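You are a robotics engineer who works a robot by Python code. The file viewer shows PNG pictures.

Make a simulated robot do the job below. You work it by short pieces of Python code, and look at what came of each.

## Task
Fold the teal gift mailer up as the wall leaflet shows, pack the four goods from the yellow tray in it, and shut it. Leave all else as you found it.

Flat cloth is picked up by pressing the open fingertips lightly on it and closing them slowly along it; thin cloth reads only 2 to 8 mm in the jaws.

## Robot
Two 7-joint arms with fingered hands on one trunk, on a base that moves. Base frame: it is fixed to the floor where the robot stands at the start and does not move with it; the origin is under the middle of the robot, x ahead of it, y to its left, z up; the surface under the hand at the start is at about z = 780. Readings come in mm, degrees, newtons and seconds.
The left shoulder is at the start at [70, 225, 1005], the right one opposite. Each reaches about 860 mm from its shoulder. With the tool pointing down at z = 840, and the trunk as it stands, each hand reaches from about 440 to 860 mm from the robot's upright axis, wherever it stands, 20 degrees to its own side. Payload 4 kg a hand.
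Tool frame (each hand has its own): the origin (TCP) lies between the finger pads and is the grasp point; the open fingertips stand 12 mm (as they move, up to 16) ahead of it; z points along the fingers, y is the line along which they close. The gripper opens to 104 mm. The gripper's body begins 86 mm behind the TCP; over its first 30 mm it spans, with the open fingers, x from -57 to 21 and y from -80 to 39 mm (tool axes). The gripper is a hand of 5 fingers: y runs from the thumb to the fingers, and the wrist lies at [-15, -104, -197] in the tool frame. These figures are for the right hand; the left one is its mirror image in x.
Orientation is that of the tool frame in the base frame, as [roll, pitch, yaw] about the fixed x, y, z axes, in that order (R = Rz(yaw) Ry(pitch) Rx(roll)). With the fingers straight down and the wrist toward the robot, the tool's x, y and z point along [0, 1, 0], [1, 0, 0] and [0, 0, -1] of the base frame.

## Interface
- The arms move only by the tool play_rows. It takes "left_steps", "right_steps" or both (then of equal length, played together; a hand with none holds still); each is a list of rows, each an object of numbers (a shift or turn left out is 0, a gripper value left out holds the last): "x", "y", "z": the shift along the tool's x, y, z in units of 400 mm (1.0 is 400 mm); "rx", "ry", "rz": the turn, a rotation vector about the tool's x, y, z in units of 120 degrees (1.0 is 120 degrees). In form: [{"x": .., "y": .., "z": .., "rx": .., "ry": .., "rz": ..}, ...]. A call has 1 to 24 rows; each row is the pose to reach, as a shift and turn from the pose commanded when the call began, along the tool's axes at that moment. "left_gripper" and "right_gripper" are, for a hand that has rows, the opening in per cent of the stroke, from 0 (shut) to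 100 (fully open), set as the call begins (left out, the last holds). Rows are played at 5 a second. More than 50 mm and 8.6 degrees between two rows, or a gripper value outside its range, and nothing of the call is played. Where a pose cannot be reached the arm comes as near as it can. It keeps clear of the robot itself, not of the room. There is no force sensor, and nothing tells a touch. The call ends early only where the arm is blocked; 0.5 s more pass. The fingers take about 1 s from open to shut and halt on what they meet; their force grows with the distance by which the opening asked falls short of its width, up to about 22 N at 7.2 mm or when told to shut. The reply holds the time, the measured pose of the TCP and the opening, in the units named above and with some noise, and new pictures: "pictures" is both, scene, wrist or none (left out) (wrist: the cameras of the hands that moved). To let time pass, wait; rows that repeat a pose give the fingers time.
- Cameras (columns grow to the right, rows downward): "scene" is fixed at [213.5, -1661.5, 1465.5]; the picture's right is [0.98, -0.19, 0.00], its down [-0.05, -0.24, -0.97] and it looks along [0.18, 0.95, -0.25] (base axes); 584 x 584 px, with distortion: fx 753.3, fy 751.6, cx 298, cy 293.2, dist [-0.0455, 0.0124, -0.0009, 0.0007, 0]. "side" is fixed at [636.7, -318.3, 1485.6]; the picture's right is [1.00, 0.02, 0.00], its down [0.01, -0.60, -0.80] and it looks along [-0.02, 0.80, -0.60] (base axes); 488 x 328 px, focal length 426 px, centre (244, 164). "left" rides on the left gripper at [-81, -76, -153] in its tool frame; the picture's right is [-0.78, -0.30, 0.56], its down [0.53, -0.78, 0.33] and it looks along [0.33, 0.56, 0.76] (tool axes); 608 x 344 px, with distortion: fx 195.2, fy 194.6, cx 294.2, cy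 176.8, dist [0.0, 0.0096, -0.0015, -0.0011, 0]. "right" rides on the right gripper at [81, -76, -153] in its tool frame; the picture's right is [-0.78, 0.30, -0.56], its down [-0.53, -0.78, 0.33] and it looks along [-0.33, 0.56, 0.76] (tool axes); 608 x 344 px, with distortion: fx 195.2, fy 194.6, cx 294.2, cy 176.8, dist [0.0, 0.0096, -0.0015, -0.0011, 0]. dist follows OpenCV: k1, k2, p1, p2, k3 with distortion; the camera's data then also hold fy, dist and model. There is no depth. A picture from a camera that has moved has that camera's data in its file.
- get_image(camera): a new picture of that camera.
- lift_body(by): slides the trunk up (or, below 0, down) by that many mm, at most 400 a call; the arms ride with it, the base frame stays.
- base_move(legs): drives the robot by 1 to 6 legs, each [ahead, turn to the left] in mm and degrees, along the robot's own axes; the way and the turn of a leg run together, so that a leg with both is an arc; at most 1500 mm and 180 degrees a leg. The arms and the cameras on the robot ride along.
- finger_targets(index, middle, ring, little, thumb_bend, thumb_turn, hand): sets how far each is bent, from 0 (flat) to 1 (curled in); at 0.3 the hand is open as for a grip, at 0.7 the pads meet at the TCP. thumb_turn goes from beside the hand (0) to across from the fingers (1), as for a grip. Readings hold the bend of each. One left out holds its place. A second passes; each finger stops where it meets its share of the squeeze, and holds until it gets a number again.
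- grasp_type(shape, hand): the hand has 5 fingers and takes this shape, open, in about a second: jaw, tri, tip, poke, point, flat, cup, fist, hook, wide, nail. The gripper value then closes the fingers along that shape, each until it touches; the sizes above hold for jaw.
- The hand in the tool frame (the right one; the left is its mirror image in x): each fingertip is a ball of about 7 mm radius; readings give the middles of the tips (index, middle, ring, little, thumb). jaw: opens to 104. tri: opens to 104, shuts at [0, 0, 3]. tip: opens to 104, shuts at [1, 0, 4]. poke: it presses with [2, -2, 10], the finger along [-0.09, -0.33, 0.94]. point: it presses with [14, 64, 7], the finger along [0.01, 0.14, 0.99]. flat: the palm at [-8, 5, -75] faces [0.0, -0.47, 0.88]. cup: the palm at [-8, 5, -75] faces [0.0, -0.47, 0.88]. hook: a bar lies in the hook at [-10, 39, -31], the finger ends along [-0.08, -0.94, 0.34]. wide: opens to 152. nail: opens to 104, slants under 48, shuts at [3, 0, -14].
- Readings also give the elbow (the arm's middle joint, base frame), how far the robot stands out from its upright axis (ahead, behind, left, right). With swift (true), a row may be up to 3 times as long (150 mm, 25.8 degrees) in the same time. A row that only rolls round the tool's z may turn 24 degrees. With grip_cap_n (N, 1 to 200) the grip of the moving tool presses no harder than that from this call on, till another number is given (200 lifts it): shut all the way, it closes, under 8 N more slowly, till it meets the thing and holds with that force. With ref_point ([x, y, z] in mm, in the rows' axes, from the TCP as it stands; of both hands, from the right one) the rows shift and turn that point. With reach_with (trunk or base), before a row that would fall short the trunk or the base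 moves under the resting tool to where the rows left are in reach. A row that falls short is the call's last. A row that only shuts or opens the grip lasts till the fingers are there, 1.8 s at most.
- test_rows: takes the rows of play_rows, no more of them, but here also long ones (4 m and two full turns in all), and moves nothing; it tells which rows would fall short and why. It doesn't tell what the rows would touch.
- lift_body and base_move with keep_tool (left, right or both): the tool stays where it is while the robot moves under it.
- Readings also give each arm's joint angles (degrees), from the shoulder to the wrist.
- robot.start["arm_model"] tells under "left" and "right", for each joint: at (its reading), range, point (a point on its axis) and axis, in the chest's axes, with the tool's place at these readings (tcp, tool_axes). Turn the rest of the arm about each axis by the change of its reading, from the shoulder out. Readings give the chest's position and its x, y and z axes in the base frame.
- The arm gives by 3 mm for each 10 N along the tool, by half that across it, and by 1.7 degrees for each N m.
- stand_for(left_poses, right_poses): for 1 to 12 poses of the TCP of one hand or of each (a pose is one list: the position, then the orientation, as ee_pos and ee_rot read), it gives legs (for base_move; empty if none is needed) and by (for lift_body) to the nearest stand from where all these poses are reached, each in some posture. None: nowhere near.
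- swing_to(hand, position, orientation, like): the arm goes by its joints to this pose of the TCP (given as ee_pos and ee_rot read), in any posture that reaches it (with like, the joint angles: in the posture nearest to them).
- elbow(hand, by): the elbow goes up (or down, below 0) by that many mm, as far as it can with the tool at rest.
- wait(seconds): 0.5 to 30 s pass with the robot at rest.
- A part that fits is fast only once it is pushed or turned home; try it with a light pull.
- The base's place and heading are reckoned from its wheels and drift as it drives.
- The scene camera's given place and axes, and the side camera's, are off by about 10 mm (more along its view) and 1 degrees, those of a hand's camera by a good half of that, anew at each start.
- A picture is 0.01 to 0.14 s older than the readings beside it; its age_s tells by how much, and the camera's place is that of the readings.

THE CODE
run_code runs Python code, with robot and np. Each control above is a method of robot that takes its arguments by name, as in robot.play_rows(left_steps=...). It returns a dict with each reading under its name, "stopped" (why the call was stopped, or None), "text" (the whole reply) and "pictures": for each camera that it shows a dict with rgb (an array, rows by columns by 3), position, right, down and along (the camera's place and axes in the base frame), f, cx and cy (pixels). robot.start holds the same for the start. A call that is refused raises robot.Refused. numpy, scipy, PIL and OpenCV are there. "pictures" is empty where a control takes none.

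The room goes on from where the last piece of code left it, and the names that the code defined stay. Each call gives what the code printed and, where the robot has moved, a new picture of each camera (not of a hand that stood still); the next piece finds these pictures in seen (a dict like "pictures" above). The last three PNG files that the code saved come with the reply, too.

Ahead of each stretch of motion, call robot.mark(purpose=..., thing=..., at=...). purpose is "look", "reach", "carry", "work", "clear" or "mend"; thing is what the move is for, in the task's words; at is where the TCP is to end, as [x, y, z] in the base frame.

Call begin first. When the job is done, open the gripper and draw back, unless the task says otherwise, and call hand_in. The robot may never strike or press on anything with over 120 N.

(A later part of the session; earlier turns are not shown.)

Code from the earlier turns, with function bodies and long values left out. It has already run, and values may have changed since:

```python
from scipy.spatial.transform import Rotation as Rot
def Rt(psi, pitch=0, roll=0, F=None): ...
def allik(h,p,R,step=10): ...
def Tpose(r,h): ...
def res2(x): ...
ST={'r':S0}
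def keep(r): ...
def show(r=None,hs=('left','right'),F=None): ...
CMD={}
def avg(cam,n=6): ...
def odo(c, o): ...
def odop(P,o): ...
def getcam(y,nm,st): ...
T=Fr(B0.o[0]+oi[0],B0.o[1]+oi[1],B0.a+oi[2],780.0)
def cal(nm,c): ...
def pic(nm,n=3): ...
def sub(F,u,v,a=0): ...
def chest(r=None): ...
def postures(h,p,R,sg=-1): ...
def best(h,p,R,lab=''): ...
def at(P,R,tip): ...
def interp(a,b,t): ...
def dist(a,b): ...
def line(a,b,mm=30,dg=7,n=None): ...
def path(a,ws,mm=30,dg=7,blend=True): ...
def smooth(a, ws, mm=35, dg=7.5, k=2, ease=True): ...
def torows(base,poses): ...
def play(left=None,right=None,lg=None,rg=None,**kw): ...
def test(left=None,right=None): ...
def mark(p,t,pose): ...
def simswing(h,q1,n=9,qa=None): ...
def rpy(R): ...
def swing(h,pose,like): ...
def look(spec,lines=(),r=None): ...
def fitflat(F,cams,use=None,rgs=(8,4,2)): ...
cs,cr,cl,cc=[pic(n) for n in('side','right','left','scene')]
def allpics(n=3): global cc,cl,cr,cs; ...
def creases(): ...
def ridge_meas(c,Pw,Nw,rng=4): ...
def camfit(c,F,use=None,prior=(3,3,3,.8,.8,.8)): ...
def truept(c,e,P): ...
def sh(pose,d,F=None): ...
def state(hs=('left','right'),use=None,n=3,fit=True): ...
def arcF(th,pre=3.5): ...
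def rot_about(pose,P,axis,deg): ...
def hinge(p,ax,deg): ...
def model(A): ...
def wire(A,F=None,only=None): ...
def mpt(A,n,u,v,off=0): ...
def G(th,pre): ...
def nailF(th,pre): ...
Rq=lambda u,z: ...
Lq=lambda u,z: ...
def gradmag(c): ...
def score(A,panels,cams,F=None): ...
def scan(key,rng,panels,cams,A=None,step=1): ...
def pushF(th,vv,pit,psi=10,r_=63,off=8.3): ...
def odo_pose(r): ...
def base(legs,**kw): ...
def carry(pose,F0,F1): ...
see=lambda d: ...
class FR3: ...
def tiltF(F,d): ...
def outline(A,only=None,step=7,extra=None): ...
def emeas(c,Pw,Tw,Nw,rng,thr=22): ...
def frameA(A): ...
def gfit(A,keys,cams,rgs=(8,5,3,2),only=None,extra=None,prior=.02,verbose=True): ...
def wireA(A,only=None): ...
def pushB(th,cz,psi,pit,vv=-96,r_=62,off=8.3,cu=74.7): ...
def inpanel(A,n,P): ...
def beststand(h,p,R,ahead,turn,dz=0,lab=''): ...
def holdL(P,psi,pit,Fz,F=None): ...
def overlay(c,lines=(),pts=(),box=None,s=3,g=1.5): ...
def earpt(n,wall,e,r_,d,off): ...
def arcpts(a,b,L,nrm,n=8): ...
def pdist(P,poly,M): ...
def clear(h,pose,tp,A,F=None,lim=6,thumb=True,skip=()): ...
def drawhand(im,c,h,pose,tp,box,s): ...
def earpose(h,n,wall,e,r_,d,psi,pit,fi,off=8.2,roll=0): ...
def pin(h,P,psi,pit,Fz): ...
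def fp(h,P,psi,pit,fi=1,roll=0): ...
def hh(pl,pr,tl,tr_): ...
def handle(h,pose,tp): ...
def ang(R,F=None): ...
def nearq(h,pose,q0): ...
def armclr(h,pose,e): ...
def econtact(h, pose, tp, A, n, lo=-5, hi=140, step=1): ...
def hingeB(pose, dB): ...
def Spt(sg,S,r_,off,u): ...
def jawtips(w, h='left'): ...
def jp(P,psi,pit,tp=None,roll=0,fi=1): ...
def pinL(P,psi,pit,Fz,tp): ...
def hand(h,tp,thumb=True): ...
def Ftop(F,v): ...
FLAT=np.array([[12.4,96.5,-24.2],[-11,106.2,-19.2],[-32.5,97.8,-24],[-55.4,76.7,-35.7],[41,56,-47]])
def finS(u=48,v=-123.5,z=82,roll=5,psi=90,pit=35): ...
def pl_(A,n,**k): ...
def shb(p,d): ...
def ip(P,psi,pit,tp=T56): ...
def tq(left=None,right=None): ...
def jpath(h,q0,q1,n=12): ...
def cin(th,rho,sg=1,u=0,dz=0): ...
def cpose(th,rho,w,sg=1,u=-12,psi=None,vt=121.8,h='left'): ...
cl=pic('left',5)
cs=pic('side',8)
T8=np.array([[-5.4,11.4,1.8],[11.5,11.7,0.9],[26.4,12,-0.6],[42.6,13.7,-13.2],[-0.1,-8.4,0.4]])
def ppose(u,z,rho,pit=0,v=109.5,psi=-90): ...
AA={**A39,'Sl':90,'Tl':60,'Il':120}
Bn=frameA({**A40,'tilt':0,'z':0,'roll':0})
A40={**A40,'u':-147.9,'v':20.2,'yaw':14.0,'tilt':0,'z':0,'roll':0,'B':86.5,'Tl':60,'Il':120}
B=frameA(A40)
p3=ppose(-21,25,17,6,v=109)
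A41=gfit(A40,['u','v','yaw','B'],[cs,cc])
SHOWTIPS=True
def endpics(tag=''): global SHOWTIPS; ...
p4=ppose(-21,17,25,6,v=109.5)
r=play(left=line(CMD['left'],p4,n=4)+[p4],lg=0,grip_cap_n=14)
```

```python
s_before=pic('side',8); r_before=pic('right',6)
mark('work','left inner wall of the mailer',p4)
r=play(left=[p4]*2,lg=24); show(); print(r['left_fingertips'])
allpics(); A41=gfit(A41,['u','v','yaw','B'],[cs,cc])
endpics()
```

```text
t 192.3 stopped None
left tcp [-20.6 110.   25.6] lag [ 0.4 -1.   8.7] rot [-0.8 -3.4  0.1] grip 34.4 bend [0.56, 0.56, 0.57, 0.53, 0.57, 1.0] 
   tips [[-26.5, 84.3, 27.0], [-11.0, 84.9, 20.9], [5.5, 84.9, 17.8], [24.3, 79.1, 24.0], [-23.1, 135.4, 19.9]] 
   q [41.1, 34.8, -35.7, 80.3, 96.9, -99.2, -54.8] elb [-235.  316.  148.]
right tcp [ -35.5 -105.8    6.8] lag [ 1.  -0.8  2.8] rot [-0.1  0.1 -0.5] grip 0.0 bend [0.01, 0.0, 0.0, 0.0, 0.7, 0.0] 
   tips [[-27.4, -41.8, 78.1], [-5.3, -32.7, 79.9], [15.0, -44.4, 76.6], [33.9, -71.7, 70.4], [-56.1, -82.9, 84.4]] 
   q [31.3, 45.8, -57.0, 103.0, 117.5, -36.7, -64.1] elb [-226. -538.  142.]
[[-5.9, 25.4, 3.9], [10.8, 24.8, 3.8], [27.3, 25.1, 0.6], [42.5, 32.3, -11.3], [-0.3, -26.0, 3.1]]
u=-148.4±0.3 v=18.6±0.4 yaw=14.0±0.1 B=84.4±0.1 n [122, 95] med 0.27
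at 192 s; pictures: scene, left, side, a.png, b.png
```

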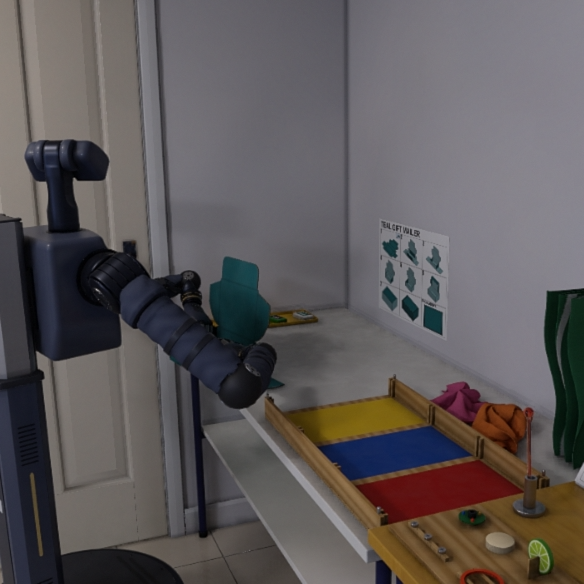

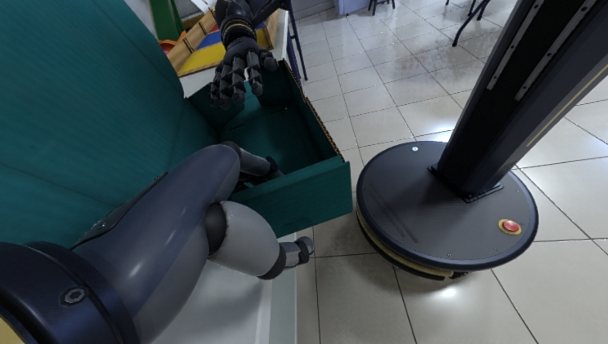

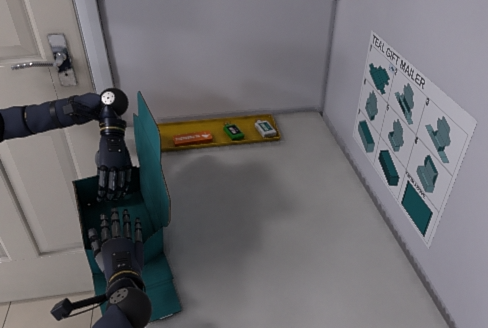

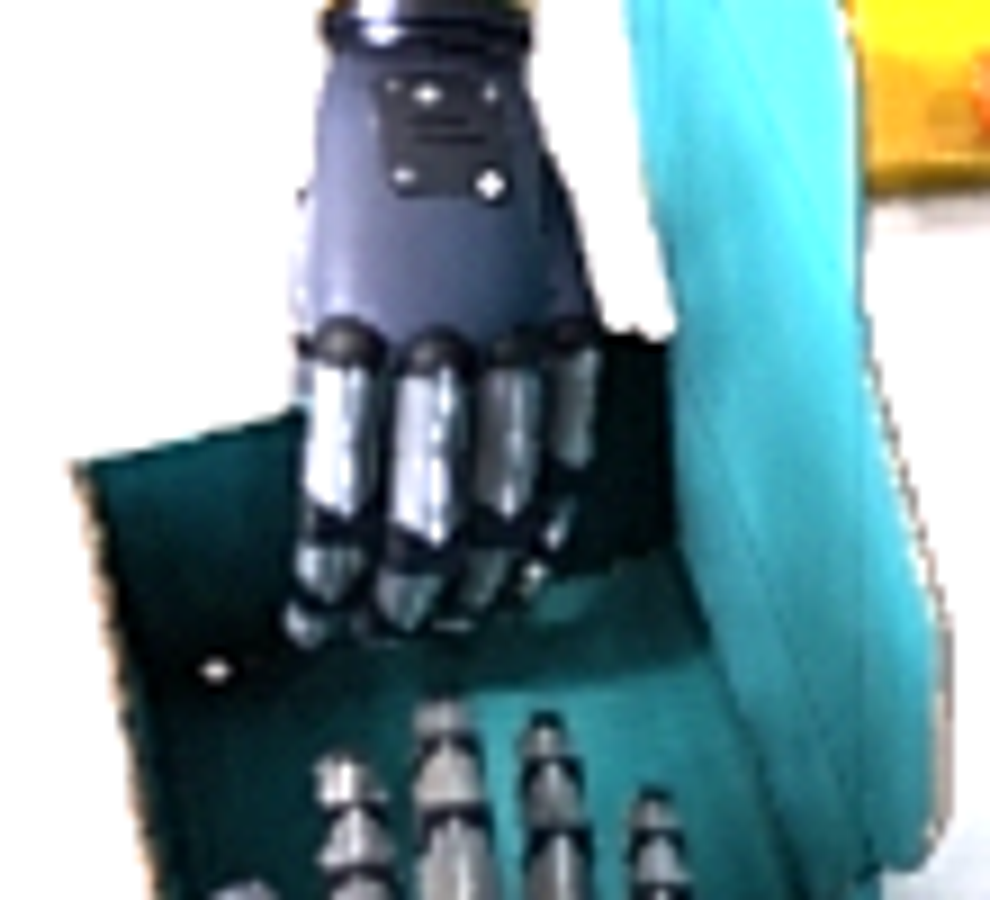

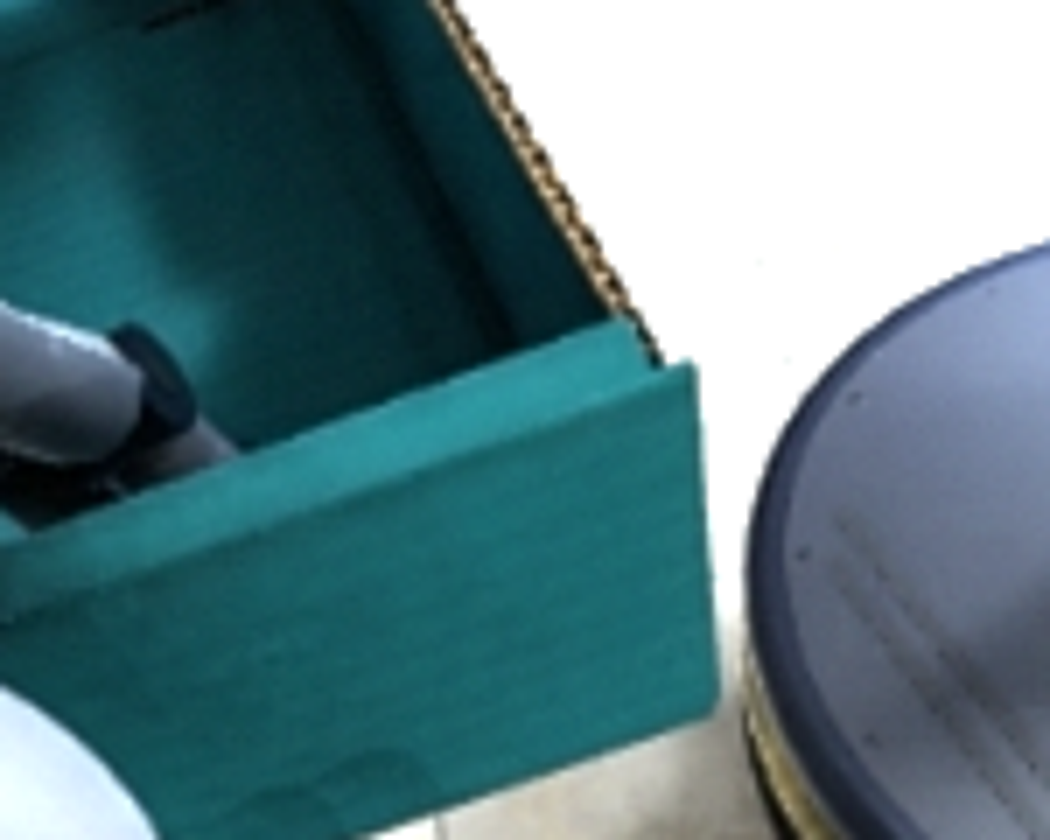

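```python
W=sub(T,-112,62,-8)
def tiltW(pose,deg,F=None):
    F=F or W; return rot_about(pose,F.w([0,-113,0]),F.R[:,0],deg)
gL=at(W.w([-14,109.5,38]),Rt(-90,8,F=W),np.array([0,1.5,0.]))
for d in(0,18,36): best('left',*tiltW(gL,d),lab=f'tilt {d}')
T56R=jawtips(56,'right')
best('right',*at(W.w([2,-110,35]),Rt(90,25,F=W),FLAT[1]),lab='ears')
for P,a,b in(((-110,-185,-15),35,50),((-48,-175,-32),35,58),((-48,-175,-32),50,58),((-40,-170,40),42,55),((-28,-140,100),55,50),((-15,-100,114),75,50),((-15,-62,72),89,28),((-15,-98,25),90,6)):
    best('right',*at(W.w(P),Rt(a,b,F=W),T56R[0]),lab=f'{P} {a} {b}')
p=at(W.w([-21,-109.5,20]),Rt(90,6,F=W),np.array([0,1.5,0.])); best('right',*rot_about(p,W.w([-21,-109.5,20]),W.R[:,1],25),lab='press')
```

```text
tilt 0 left 15 mg 30 q [  79   36  -95   56  134  -84 -104] elb [-379.  294.  294.] wrist [-77. 301. 218.]
tilt 18 left 11 mg 39 q [  95   38 -103   77  123  -76  -84] elb [-384.  303.  366.] wrist [-89. 217. 317.]
tilt 36 left 10 mg 37 q [ 106   31 -107   89  113  -78  -63] elb [-364.  274.  424.] wrist [-105.  107.  385.]
ears right 16 mg 29 q [  65   56 -108  115  -19   -5   80] elb [-188. -582.  258.] wrist [-158. -311.  107.]
(-110, -185, -15) 35 50 right 14 mg 28 q [  7  32 -91 116 -81 -82  95] elb [-357. -526.   58.] wrist [-453. -235.    8.]
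(-48, -175, -32) 35 58 right 14 mg 39 q [  1  31 -74 105 -92 -68 108] elb [-381. -529.   53.] wrist [-391. -234.  -43.]
(-48, -175, -32) 50 58 right 15 mg 37 q [  30   40 -107  107  -83  -75  120] elb [-256. -534.  114.] wrist [-351. -283.  -43.]
(-40, -170, 40) 42 55 right 16 mg 21 q [  38   39 -110  123  -68  -86  103] elb [-228. -518.  130.] wrist [-366. -255.   41.]
(-28, -140, 100) 55 50 right 16 mg 10 q [-28  -3 -15 134  34 -29 -42] elb [-576. -406.   45.] wrist [-309. -265.  123.]
(-15, -100, 114) 75 50 right 16 mg 19 q [-10  -3  -7 125  58 -52 -53] elb [-481. -379.   18.] wrist [-216. -267.  137.]
(-15, -62, 72) 89 28 right 16 mg 28 q [  85   41 -115  116   -9  -15   89] elb [-130. -497.  314.] wrist [-149. -215.  184.]
(-15, -98, 25) 90 6 right 16 mg 30 q [  87   38 -113  114   55  -29   31] elb [-124. -481.  327.] wrist [-142. -193.  210.]
press right 16 mg 46 q [  75   36 -100   98  109  -32  -11] elb [-129. -473.  274.] wrist [ -75. -181.  181.]
at 192 s; pictures: none, as the robot has not moved
```

```python
def chest2(ahead=0,turn=0,dz=0):
    c,Rc=chest(); Q=Rot.from_euler('z',turn,degrees=True).as_matrix(); Qh=Rot.from_euler('z',turn/2,degrees=True).as_matrix()
    ax=np.r_[Rc[:2,0],0]; return c+Qh@ax*ahead+[0,0,dz],Q@Rc
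def fam(h,pose,cc_,q5min=20):
    c2,R2=cc_; s=[(m,q,c2+R2@e) for m,q,e in allik(h,R2.T@(pose[0]-c2),R2.T@pose[1],step=15) if q[5]<-12 and q[4]>q5min]
    return max(s,key=lambda x:x[0]) if s else None
def seqR(F):
    o=[at(F.w([2,-110,33]),Rt(90,22,F=F),FLAT[1])]
    for P,a,b in(((-112,-190,0),50,42),((-50,-175,-30),45,55),((-42,-172,40),48,54),((-28,-140,100),58,50),((-15,-100,114),76,50),((-15,-62,72),89,28),((-15,-98,25),90,6)):
        o.append(at(F.w(P),Rt(a,b,F=F),T56R[0]))
    p=at(F.w([-21,-109.5,20]),Rt(90,6,F=F),np.array([0,1.5,0.])); o.append(rot_about(p,F.w([-21,-109.5,20]),F.R[:,1],25)); return o
def seqL(F):
    g=rot_about(at(F.w([-21,109.5,25]),Rt(-90,6,F=F),np.array([0,1.5,0.])),F.w([-21,109.5,25]),F.R[:,1],21); return [g,tiltW(g,36,F)]
for (u,v,y) in((-150,20,10),(-150,-60,8),(-135,-60,0),(-125,-90,-5),(-110,-40,-15)):
    F=sub(T,u,v,y)
    for ah,tn,dz in((0,0,0),(0,0,120),(-80,0,60),(-100,-12,60)):
        c_=chest2(ah,tn,dz); a=[fam('right',p,c_) for p in seqR(F)]; b=[fam('left',p,c_) for p in seqL(F)]
        print((u,v,y),(ah,tn,dz),'R',[round(x[0]) if x else None for x in a],'L',[round(x[0]) if x else None for x in b])
```

```text
(-150, 20, 10) (0, 0, 0) R [41, 15, 35, 22, 15, 27, 34, 34, 51] L [33, 31]
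(-150, 20, 10) (0, 0, 120) R [58, 29, 25, 34, 35, 45, 49, 47, 53] L [36, 36]
(-150, 20, 10) (-80, 0, 60) R [52, 33, 30, 37, 36, 47, 56, 58, 47] L [28, 32]
(-150, 20, 10) (-100, -12, 60) R [43, 42, 30, 41, 49, 42, 40, 40, 21] L [31, 32]
(-150, -60, 8) (0, 0, 0) R [38, 16, 28, 21, 13, 24, 28, 26, 43] L [38, 36]
(-150, -60, 8) (0, 0, 120) R [55, 25, 30, 30, 34, 42, 43, 40, 56] L [42, 35]
(-150, -60, 8) (-80, 0, 60) R [51, 32, 30, 41, 33, 46, 51, 49, 48] L [35, 33]
(-150, -60, 8) (-100, -12, 60) R [50, 40, 36, 38, 45, 44, 49, 53, 38] L [36, 31]
(-135, -60, 0) (0, 0, 0) R [31, 11, 24, 18, 9, 18, 23, 22, 39] L [34, 32]
(-135, -60, 0) (0, 0, 120) R [51, 20, 23, 27, 30, 37, 39, 36, 54] L [36, 36]
(-135, -60, 0) (-80, 0, 60) R [54, 28, 27, 36, 28, 40, 46, 44, 52] L [None, 28]
(-135, -60, 0) (-100, -12, 60) R [53, 34, 33, 36, 38, 45, 52, 56, 42] L [29, 30]
(-125, -90, -5) (0, 0, 0) R [28, 10, 21, 16, 7, 16, 20, 19, 35] L [29, 28]
(-125, -90, -5) (0, 0, 120) R [48, 17, 18, 27, 28, 35, 36, 33, 50] L [31, 30]
(-125, -90, -5) (-80, 0, 60) R [50, 25, 27, 29, 25, 36, 42, 40, 52] L [None, 22]
(-125, -90, -5) (-100, -12, 60) R [55, 32, 27, 37, 35, 47, 57, 56, 48] L [19, 31]
(-110, -40, -15) (0, 0, 0) R [19, 3, 10, 14, 2, 9, 16, 16, 31] L [15, 27]
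(-110, -40, -15) (0, 0, 120) R [39, 13, 11, 10, 25, 30, 32, 30, 47] L [None, 31]
(-110, -40, -15) (-80, 0, 60) R [40, 9, 10, 22, 21, 30, 37, 37, 56] L [None, 19]
(-110, -40, -15) (-100, -12, 60) R [53, 19, 18, 19, 30, 42, 52, 53, 47] L [None, 26]
at 192 s; pictures: none, as the robot has not moved
```

```python
B=frameA(A41)
p5=ppose(-19,31,5,-3,v=109.5)
S5=smooth(CMD['left'],[ppose(-20.5,30,20,6,v=109.5),p5],8,6,k=1)
mark('clear','left inner wall of the mailer',p5)
r=play(left=S5); show(); print(r['left_fingertips'])
allpics(); A42=gfit(A41,['u','v','yaw','B'],[cs,cc])
endpics()
```

```text
t 194.0 stopped None
left tcp [-19.8 111.5  30.9] lag [-0.8  0.5 -0.2] rot [ 0.1 -0.2 -0.3] grip 34.7 bend [0.56, 0.55, 0.56, 0.56, 0.57, 1.0] 
   tips [[-26.2, 86.4, 26.1], [-9.5, 85.5, 23.9], [7.3, 86.6, 27.7], [22.8, 81.9, 38.3], [-20.1, 137.7, 29.2]] 
   q [38.6, 39.9, -36.5, 98.5, 85.2, -91.8, -53.2] elb [-251.  342.  149.]
right tcp [ -34.1 -103.2    7. ] lag [1.4 0.4 3. ] rot [-0.2  0.  -0.5] grip 0.0 bend [0.01, 0.0, 0.0, 0.0, 0.7, 0.0] 
   tips [[-27.6, -39.3, 76.6], [-4.1, -29.9, 80.0], [16.2, -41.7, 76.7], [36.1, -68.4, 70.0], [-57.0, -80.3, 84.4]] 
   q [31.3, 46.0, -57.1, 103.4, 117.1, -36.4, -63.9] elb [-226. -535.  148.]
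[[-5.9, 25.4, 3.9], [10.9, 26.3, 4.7], [27.4, 24.8, -0.4], [41.9, 28.8, -12.5], [-0.3, -26.0, 3.1]]
u=-148.3±0.3 v=19.0±0.4 yaw=14.0±0.1 B=84.1±0.1 n [109, 98] med 0.21
at 194 s; pictures: scene, left, side, a.png, b.png
```

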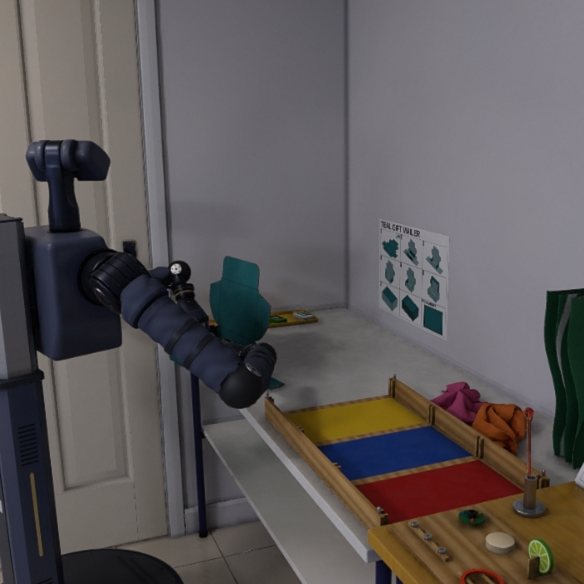

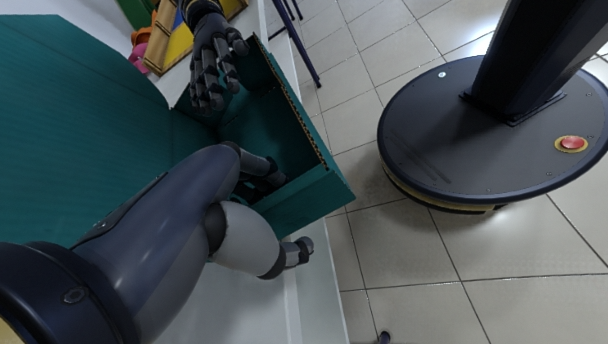

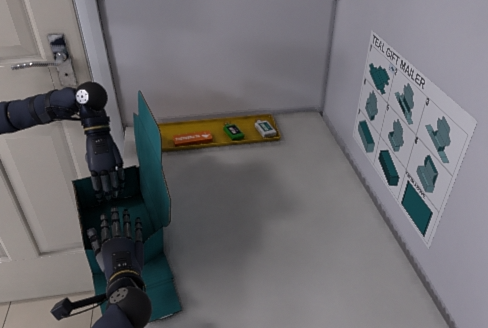

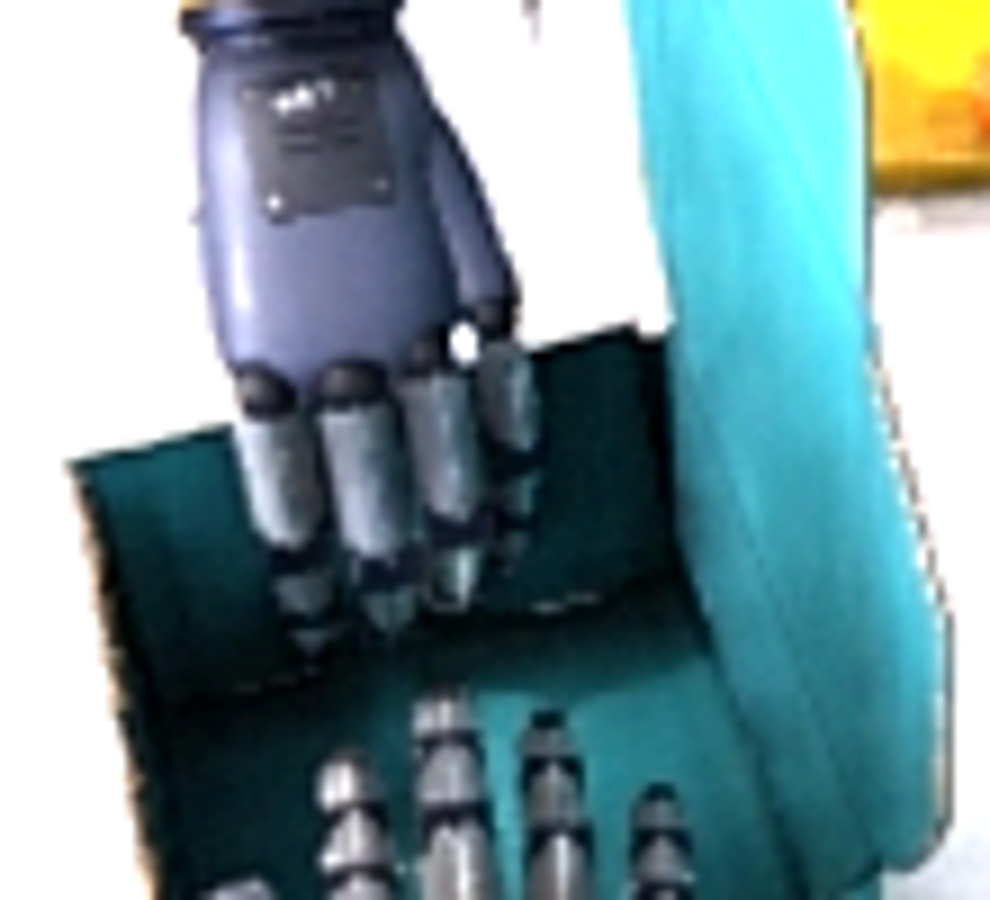

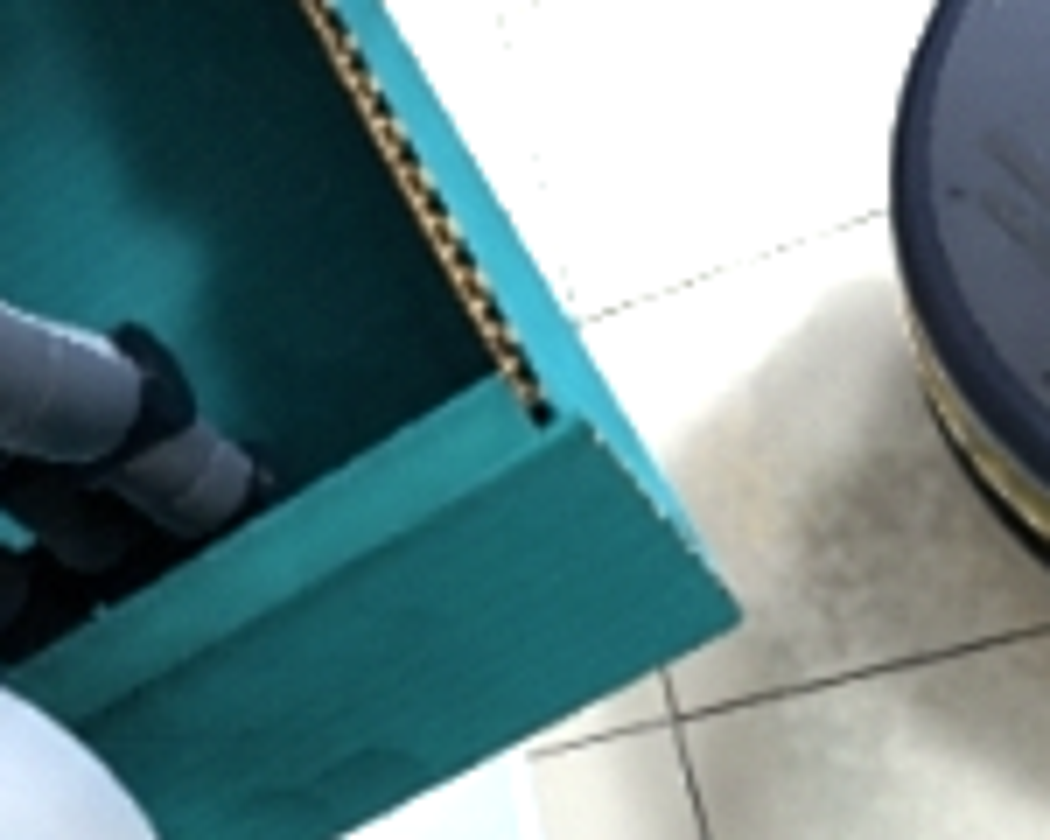

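```python
B=frameA(A42)
c0=CMD['right']; e1=sh(rot_about(c0,B.w([-28,-122,72]),B.R[:,1],4.0),[-5,0,-1.5],B)
mark('mend','back wall of the mailer',e1)
r=play(right=line(c0,e1,n=3)); show()
allpics(); A43=gfit({**A42,'B':87},['u','v','yaw','B'],[cs,cc])
A43b=gfit(A43,['u','v','yaw','B','tilt','F'],[cs,cc,cl,cr])
look([('side',(50,80,210,328),4,2.0),('right',None,1.6,1.8),('left',(100,0,450,300),2.8,2)],wireA(A43))
```

```text
t 195.2 stopped None
left tcp [-18.8 110.1  31.4] lag [ 0.2 -0.6  0.3] rot [ 0.1 -0.1 -0.3] grip 35.2 bend [0.56, 0.56, 0.56, 0.56, 0.57, 1.0] 
   tips [[-25.5, 84.1, 27.3], [-8.7, 85.4, 24.6], [8.3, 85.1, 28.1], [23.7, 80.4, 38.7], [-19.1, 136.2, 29.7]] 
   q [38.7, 39.8, -36.5, 98.4, 85.3, -91.8, -53.3] elb [-254.  341.  152.]
right tcp [ -41.8 -105.5    7.3] lag [ 3.8 -1.6  4.1] rot [-0.2 -0.5 -0.5] grip 0.0 bend [0.01, 0.0, 0.0, 0.0, 0.7, 0.0] 
   tips [[-30.2, -41.2, 78.5], [-7.2, -32.3, 78.3], [12.8, -44.1, 73.8], [31.9, -71.6, 66.0], [-56.4, -81.8, 85.1]] 
   q [31.4, 46.5, -57.6, 103.8, 117.8, -37.0, -60.9] elb [-226. -540.  147.]
u=-148.5±0.3 v=22.6±0.6 yaw=14.0±0.1 B=89.6±0.1 n [98, 101] med 0.22
u=-148.9±0.2 v=19.3±0.3 yaw=13.8±0.1 B=87.2±0.1 tilt=2.4±0.1 F=89.4±0.3 n [91, 103, 21, 64] med 0.44
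at 196 s; pictures: scene, right, side, a.png, b.png, c.png
```

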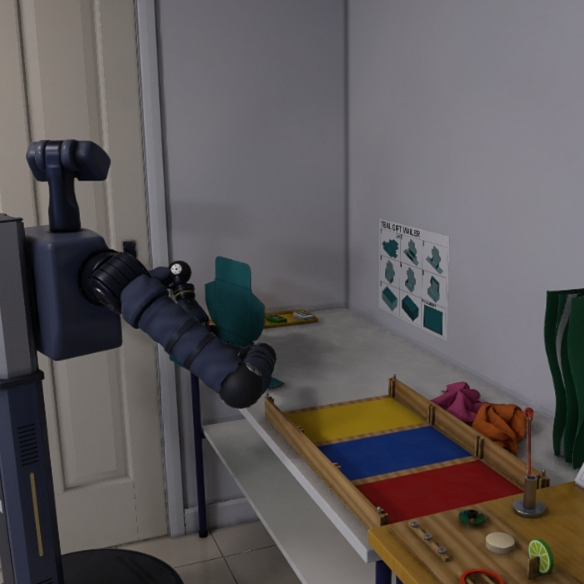

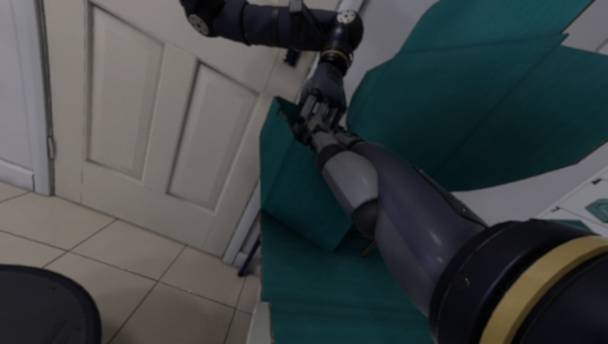

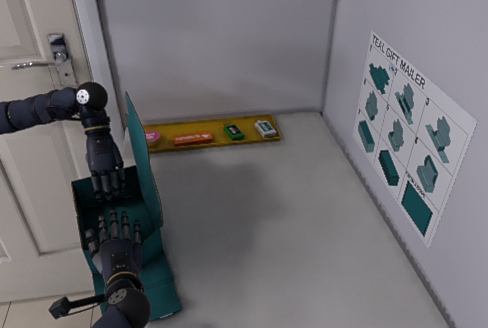

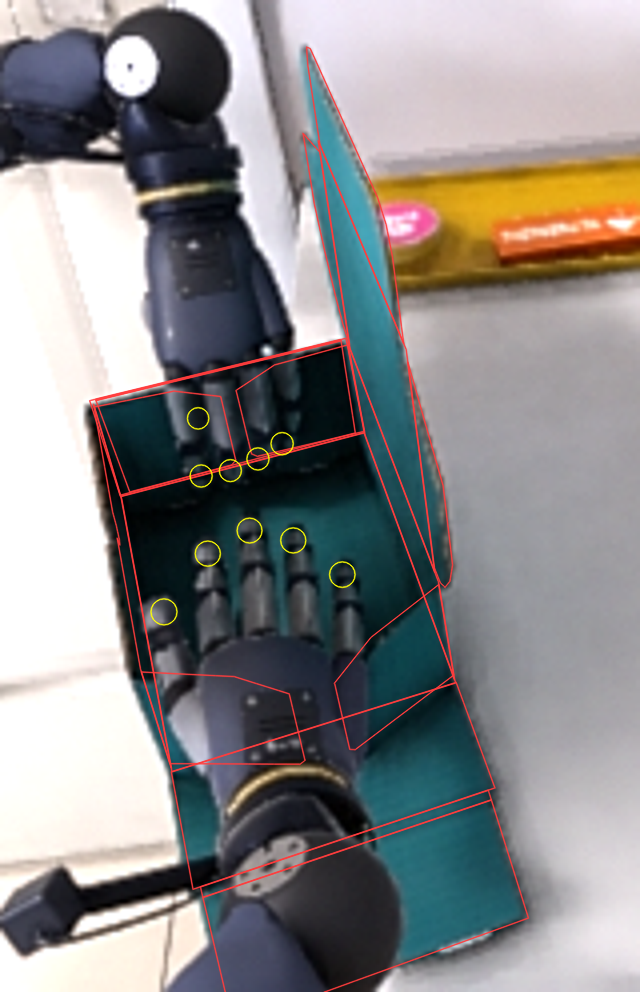

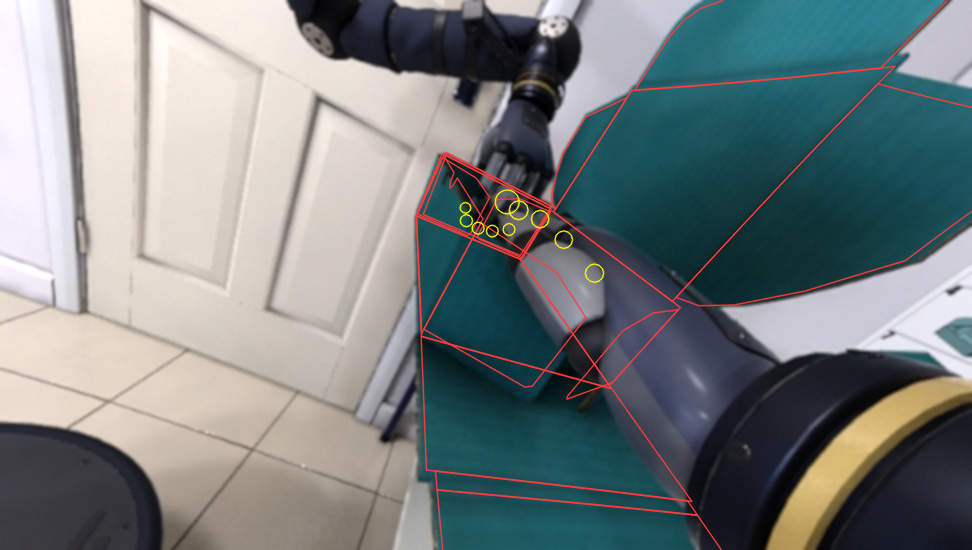

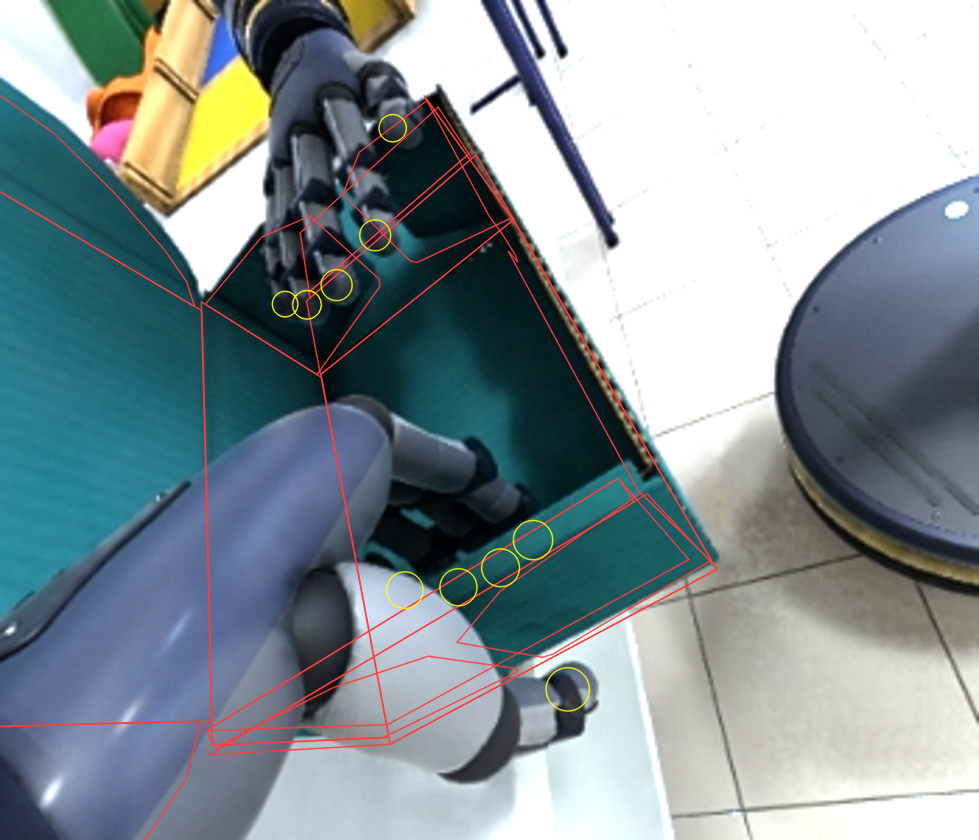

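```python
A44={**A42,'u':-148.5,'v':19.0,'yaw':13.9,'B':87.5,'F':90,'Tl':70,'Il':110}; B=frameA(A44)
T8b=np.array([[-5.4,7,2],[11.5,7,2],[26.4,7,-0.6],[42.6,12,-13.2],[-0.1,-13,1]])
for u,z,rho,pit,psi,v in((-21,25.9,21.3,5.6,-90,112.2),(-23,26,18,4,-88,107),(-23,24,23,4,-88,107),(-23,22,24,4,-88,107),(-23,24,22,6,-88,106)):
    p=ppose(u,z,rho,pit,v=v,psi=psi); P,Rr,N=hand('left',T8b); Q=B.l(P@p[1].T+p[0])
    print(u,z,rho,pit,clear('left',p,T8b,A44,lim=8,skip=('efl','Sl')),'MCP l,r',Q[N.index('l0')].round(),Q[N.index('r0')].round())
```

```text
-21 25.9 21.3 5.6 ['ebl:r8 -2', 'Tl:l0 -7', 'Il:i8 -7', 'Dl:palm 4'] MCP l,r [ 51. 108.  85.] [34. 99. 88.]
-23 26 18 4 ['ebl:r8 3', 'Tl:l0 -1', 'Il:r8 -4'] MCP l,r [ 46. 102.  88.] [29. 93. 90.]
-23 24 23 4 ['floor:r8 6', 'ebl:l0 0', 'Tl:l0 -6', 'Il:l0 -7', 'Dl:palm 2'] MCP l,r [ 51. 102.  80.] [34. 93. 84.]
-23 22 24 4 ['floor:r8 3', 'ebl:l0 -2', 'Tl:palm -7', 'Il:palm -7', 'Dl:palm -1'] MCP l,r [ 52. 102.  77.] [35. 93. 81.]
-23 24 22 6 ['floor:r8 6', 'ebl:l0 -0', 'Tl:l0 -7', 'Il:l0 -8', 'Dl:palm 5'] MCP l,r [ 50. 104.  82.] [33. 95. 85.]
at 196 s; pictures: none, as the robot has not moved
```

```python
p6=ppose(-22,27,16,4,v=107.5,psi=-88); p7=ppose(-22.5,13,26,4,v=107.5,psi=-88)
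mark('mend','left inner wall of the mailer',p7)
r=play(left=line(CMD['left'],p6,n=3)+[p6]*3,lg=0,grip_cap_n=18); show(hs=('left',))
if r['left_grip_width']<19:
    r=play(left=line(p6,p7,n=4)+[p7]); show(); print(r['left_fingertips'])
allpics(); A45=gfit(A44,['u','v','yaw','B'],[cs,cc])
endpics()
```

```text
t 197.2 stopped None
left tcp [-23.2 114.5  25.8] lag [-1.1  5.5 -1.1] rot [ 0.3 -0.2  0.1] grip 21.4 bend [0.65, 0.62, 0.6, 0.6, 0.65, 1.0] 
   tips [[-28.4, 98.0, 26.6], [-12.0, 95.8, 21.7], [3.7, 94.8, 18.9], [21.2, 94.8, 26.3], [-24.7, 120.2, 25.5]] 
   q [38.9, 37.8, -35.0, 88.8, 92.9, -95.4, -52.5] elb [-251.  332.  148.]
u=-149.5±0.3 v=20.1±0.6 yaw=14.6±0.1 B=89.5±0.1 n [91, 99] med 0.34
at 197 s; pictures: scene, left, side, a.png, b.png
```

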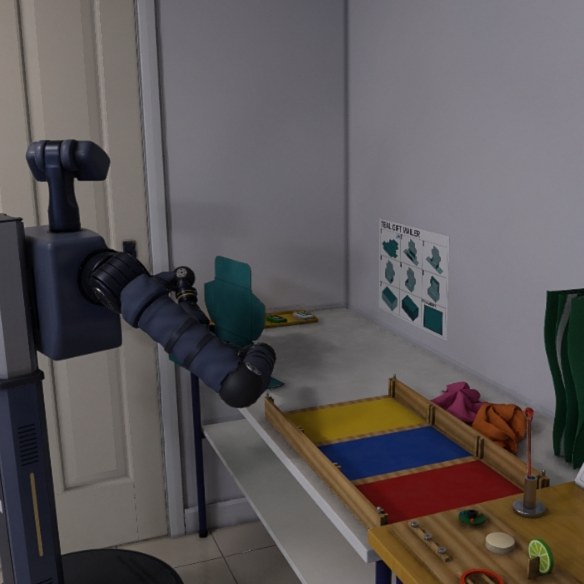

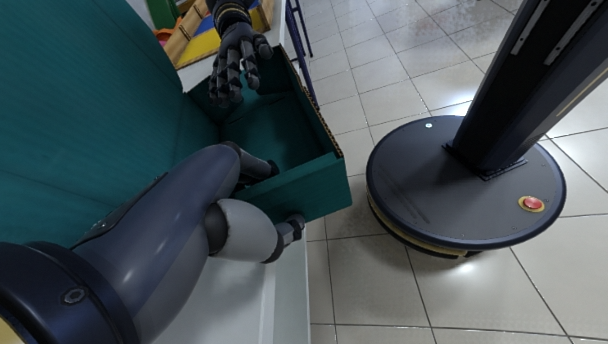

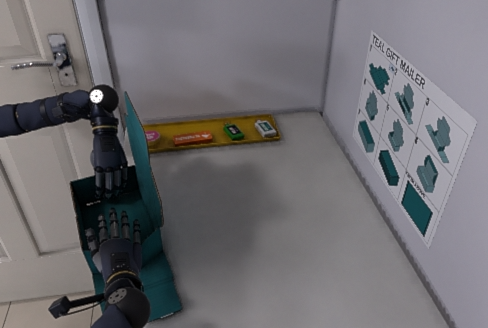

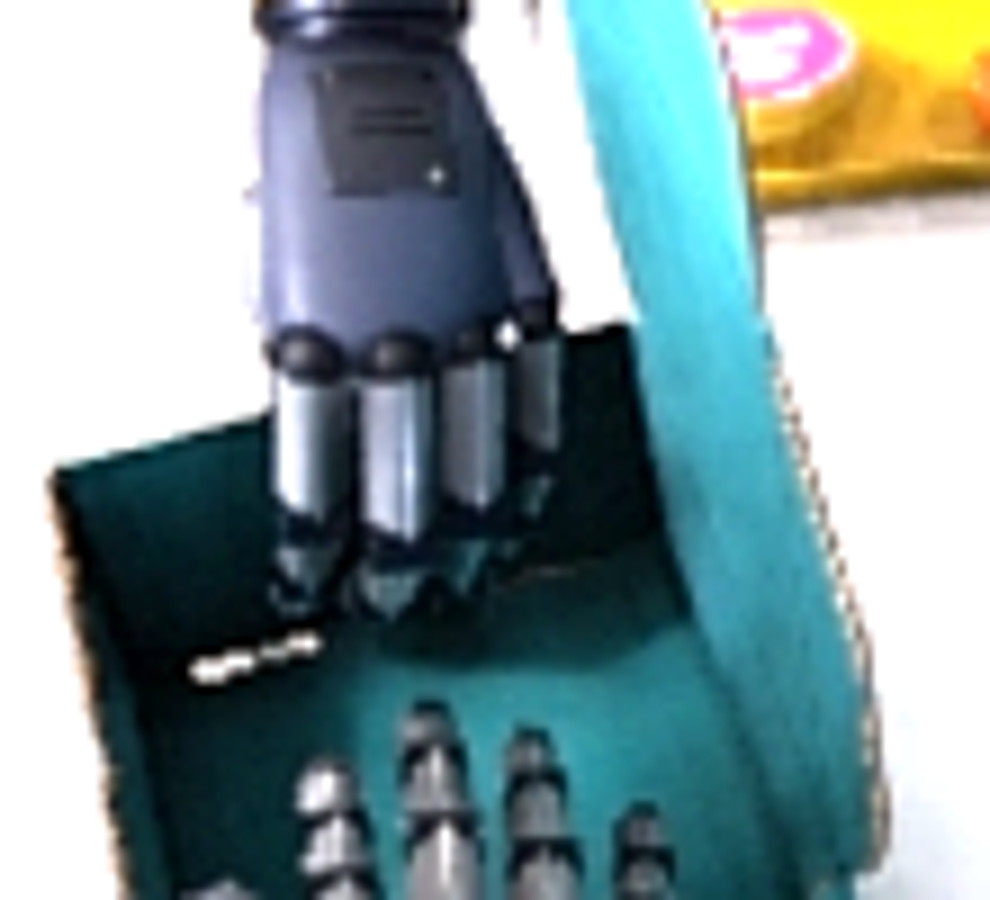

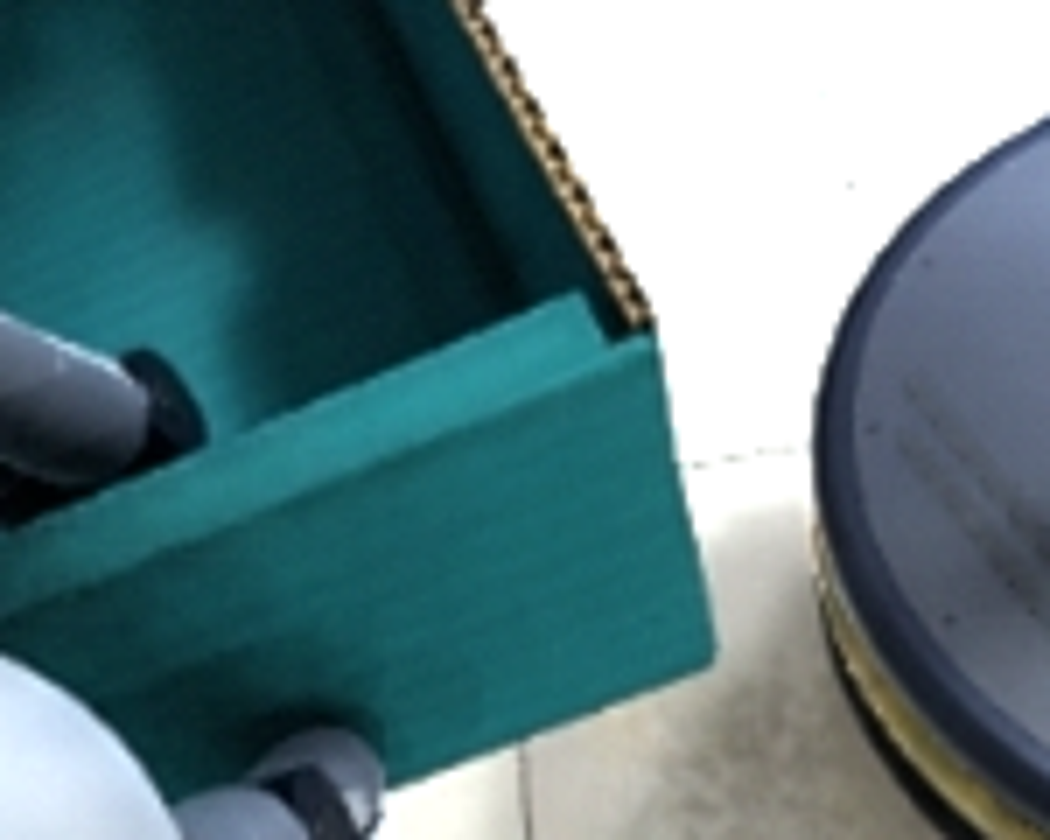

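```python
p6b=ppose(-22,26,17,-2,v=107,psi=-88); p7=ppose(-22.5,13,26.5,-2,v=107,psi=-88)
mark('mend','left inner wall of the mailer',p7)
r=play(left=line(p6,p6b,n=2)+line(p6b,p7,n=4)+[p7],lg=0,grip_cap_n=18); show(); print(r['left_fingertips'])
p=Tpose(r,'left'); print(ang(p[1]),'MCP',B.l(p[0]+p[1]@[46,14,-80]).round(1))
allpics(); A45=gfit(A44,['u','v','yaw','B'],[cs,cc])
endpics()
```

```text
t 199.3 stopped None
left tcp [-20.7 111.1  24.2] lag [ 1.9  2.6 11.1] rot [ 0.3 -2.9 -0.8] grip 16.3 bend [0.68, 0.64, 0.65, 0.63, 0.66, 1.0] 
   tips [[-27.2, 97.3, 24.2], [-11.8, 95.3, 17.5], [5.0, 96.5, 13.6], [23.6, 92.6, 17.5], [-22.6, 117.8, 23.1]] 
   q [44.9, 33.1, -40.4, 80.5, 91.3, -102.8, -50.1] elb [-216.  312.  158.]
right tcp [ -43.  -103.8    7.8] lag [2.1 0.3 4.6] rot [-0.3 -0.1 -0.4] grip 0.0 bend [0.01, 0.0, 0.0, 0.03, 0.7, 0.0] 
   tips [[-31.5, -38.5, 79.6], [-8.4, -30.3, 78.6], [11.7, -42.0, 73.9], [29.0, -69.0, 63.1], [-59.3, -80.2, 85.8]] 
   q [31.5, 46.3, -57.6, 103.5, 118.0, -37.4, -60.8] elb [-221. -536.  145.]
[[-6.3, 13.7, 2.0], [10.4, 16.1, 1.9], [27.4, 15.2, -1.2], [42.8, 19.0, -12.5], [-1.2, -6.7, 2.1]]
[-89.8  -2.9 -23.6] MCP [53.6 94.6 78.3]
u=-149.5±0.3 v=18.5±0.5 yaw=14.4±0.1 B=85.4±0.1 n [114, 85] med 0.35
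at 199 s; pictures: scene, left, side, a.png, b.png
```

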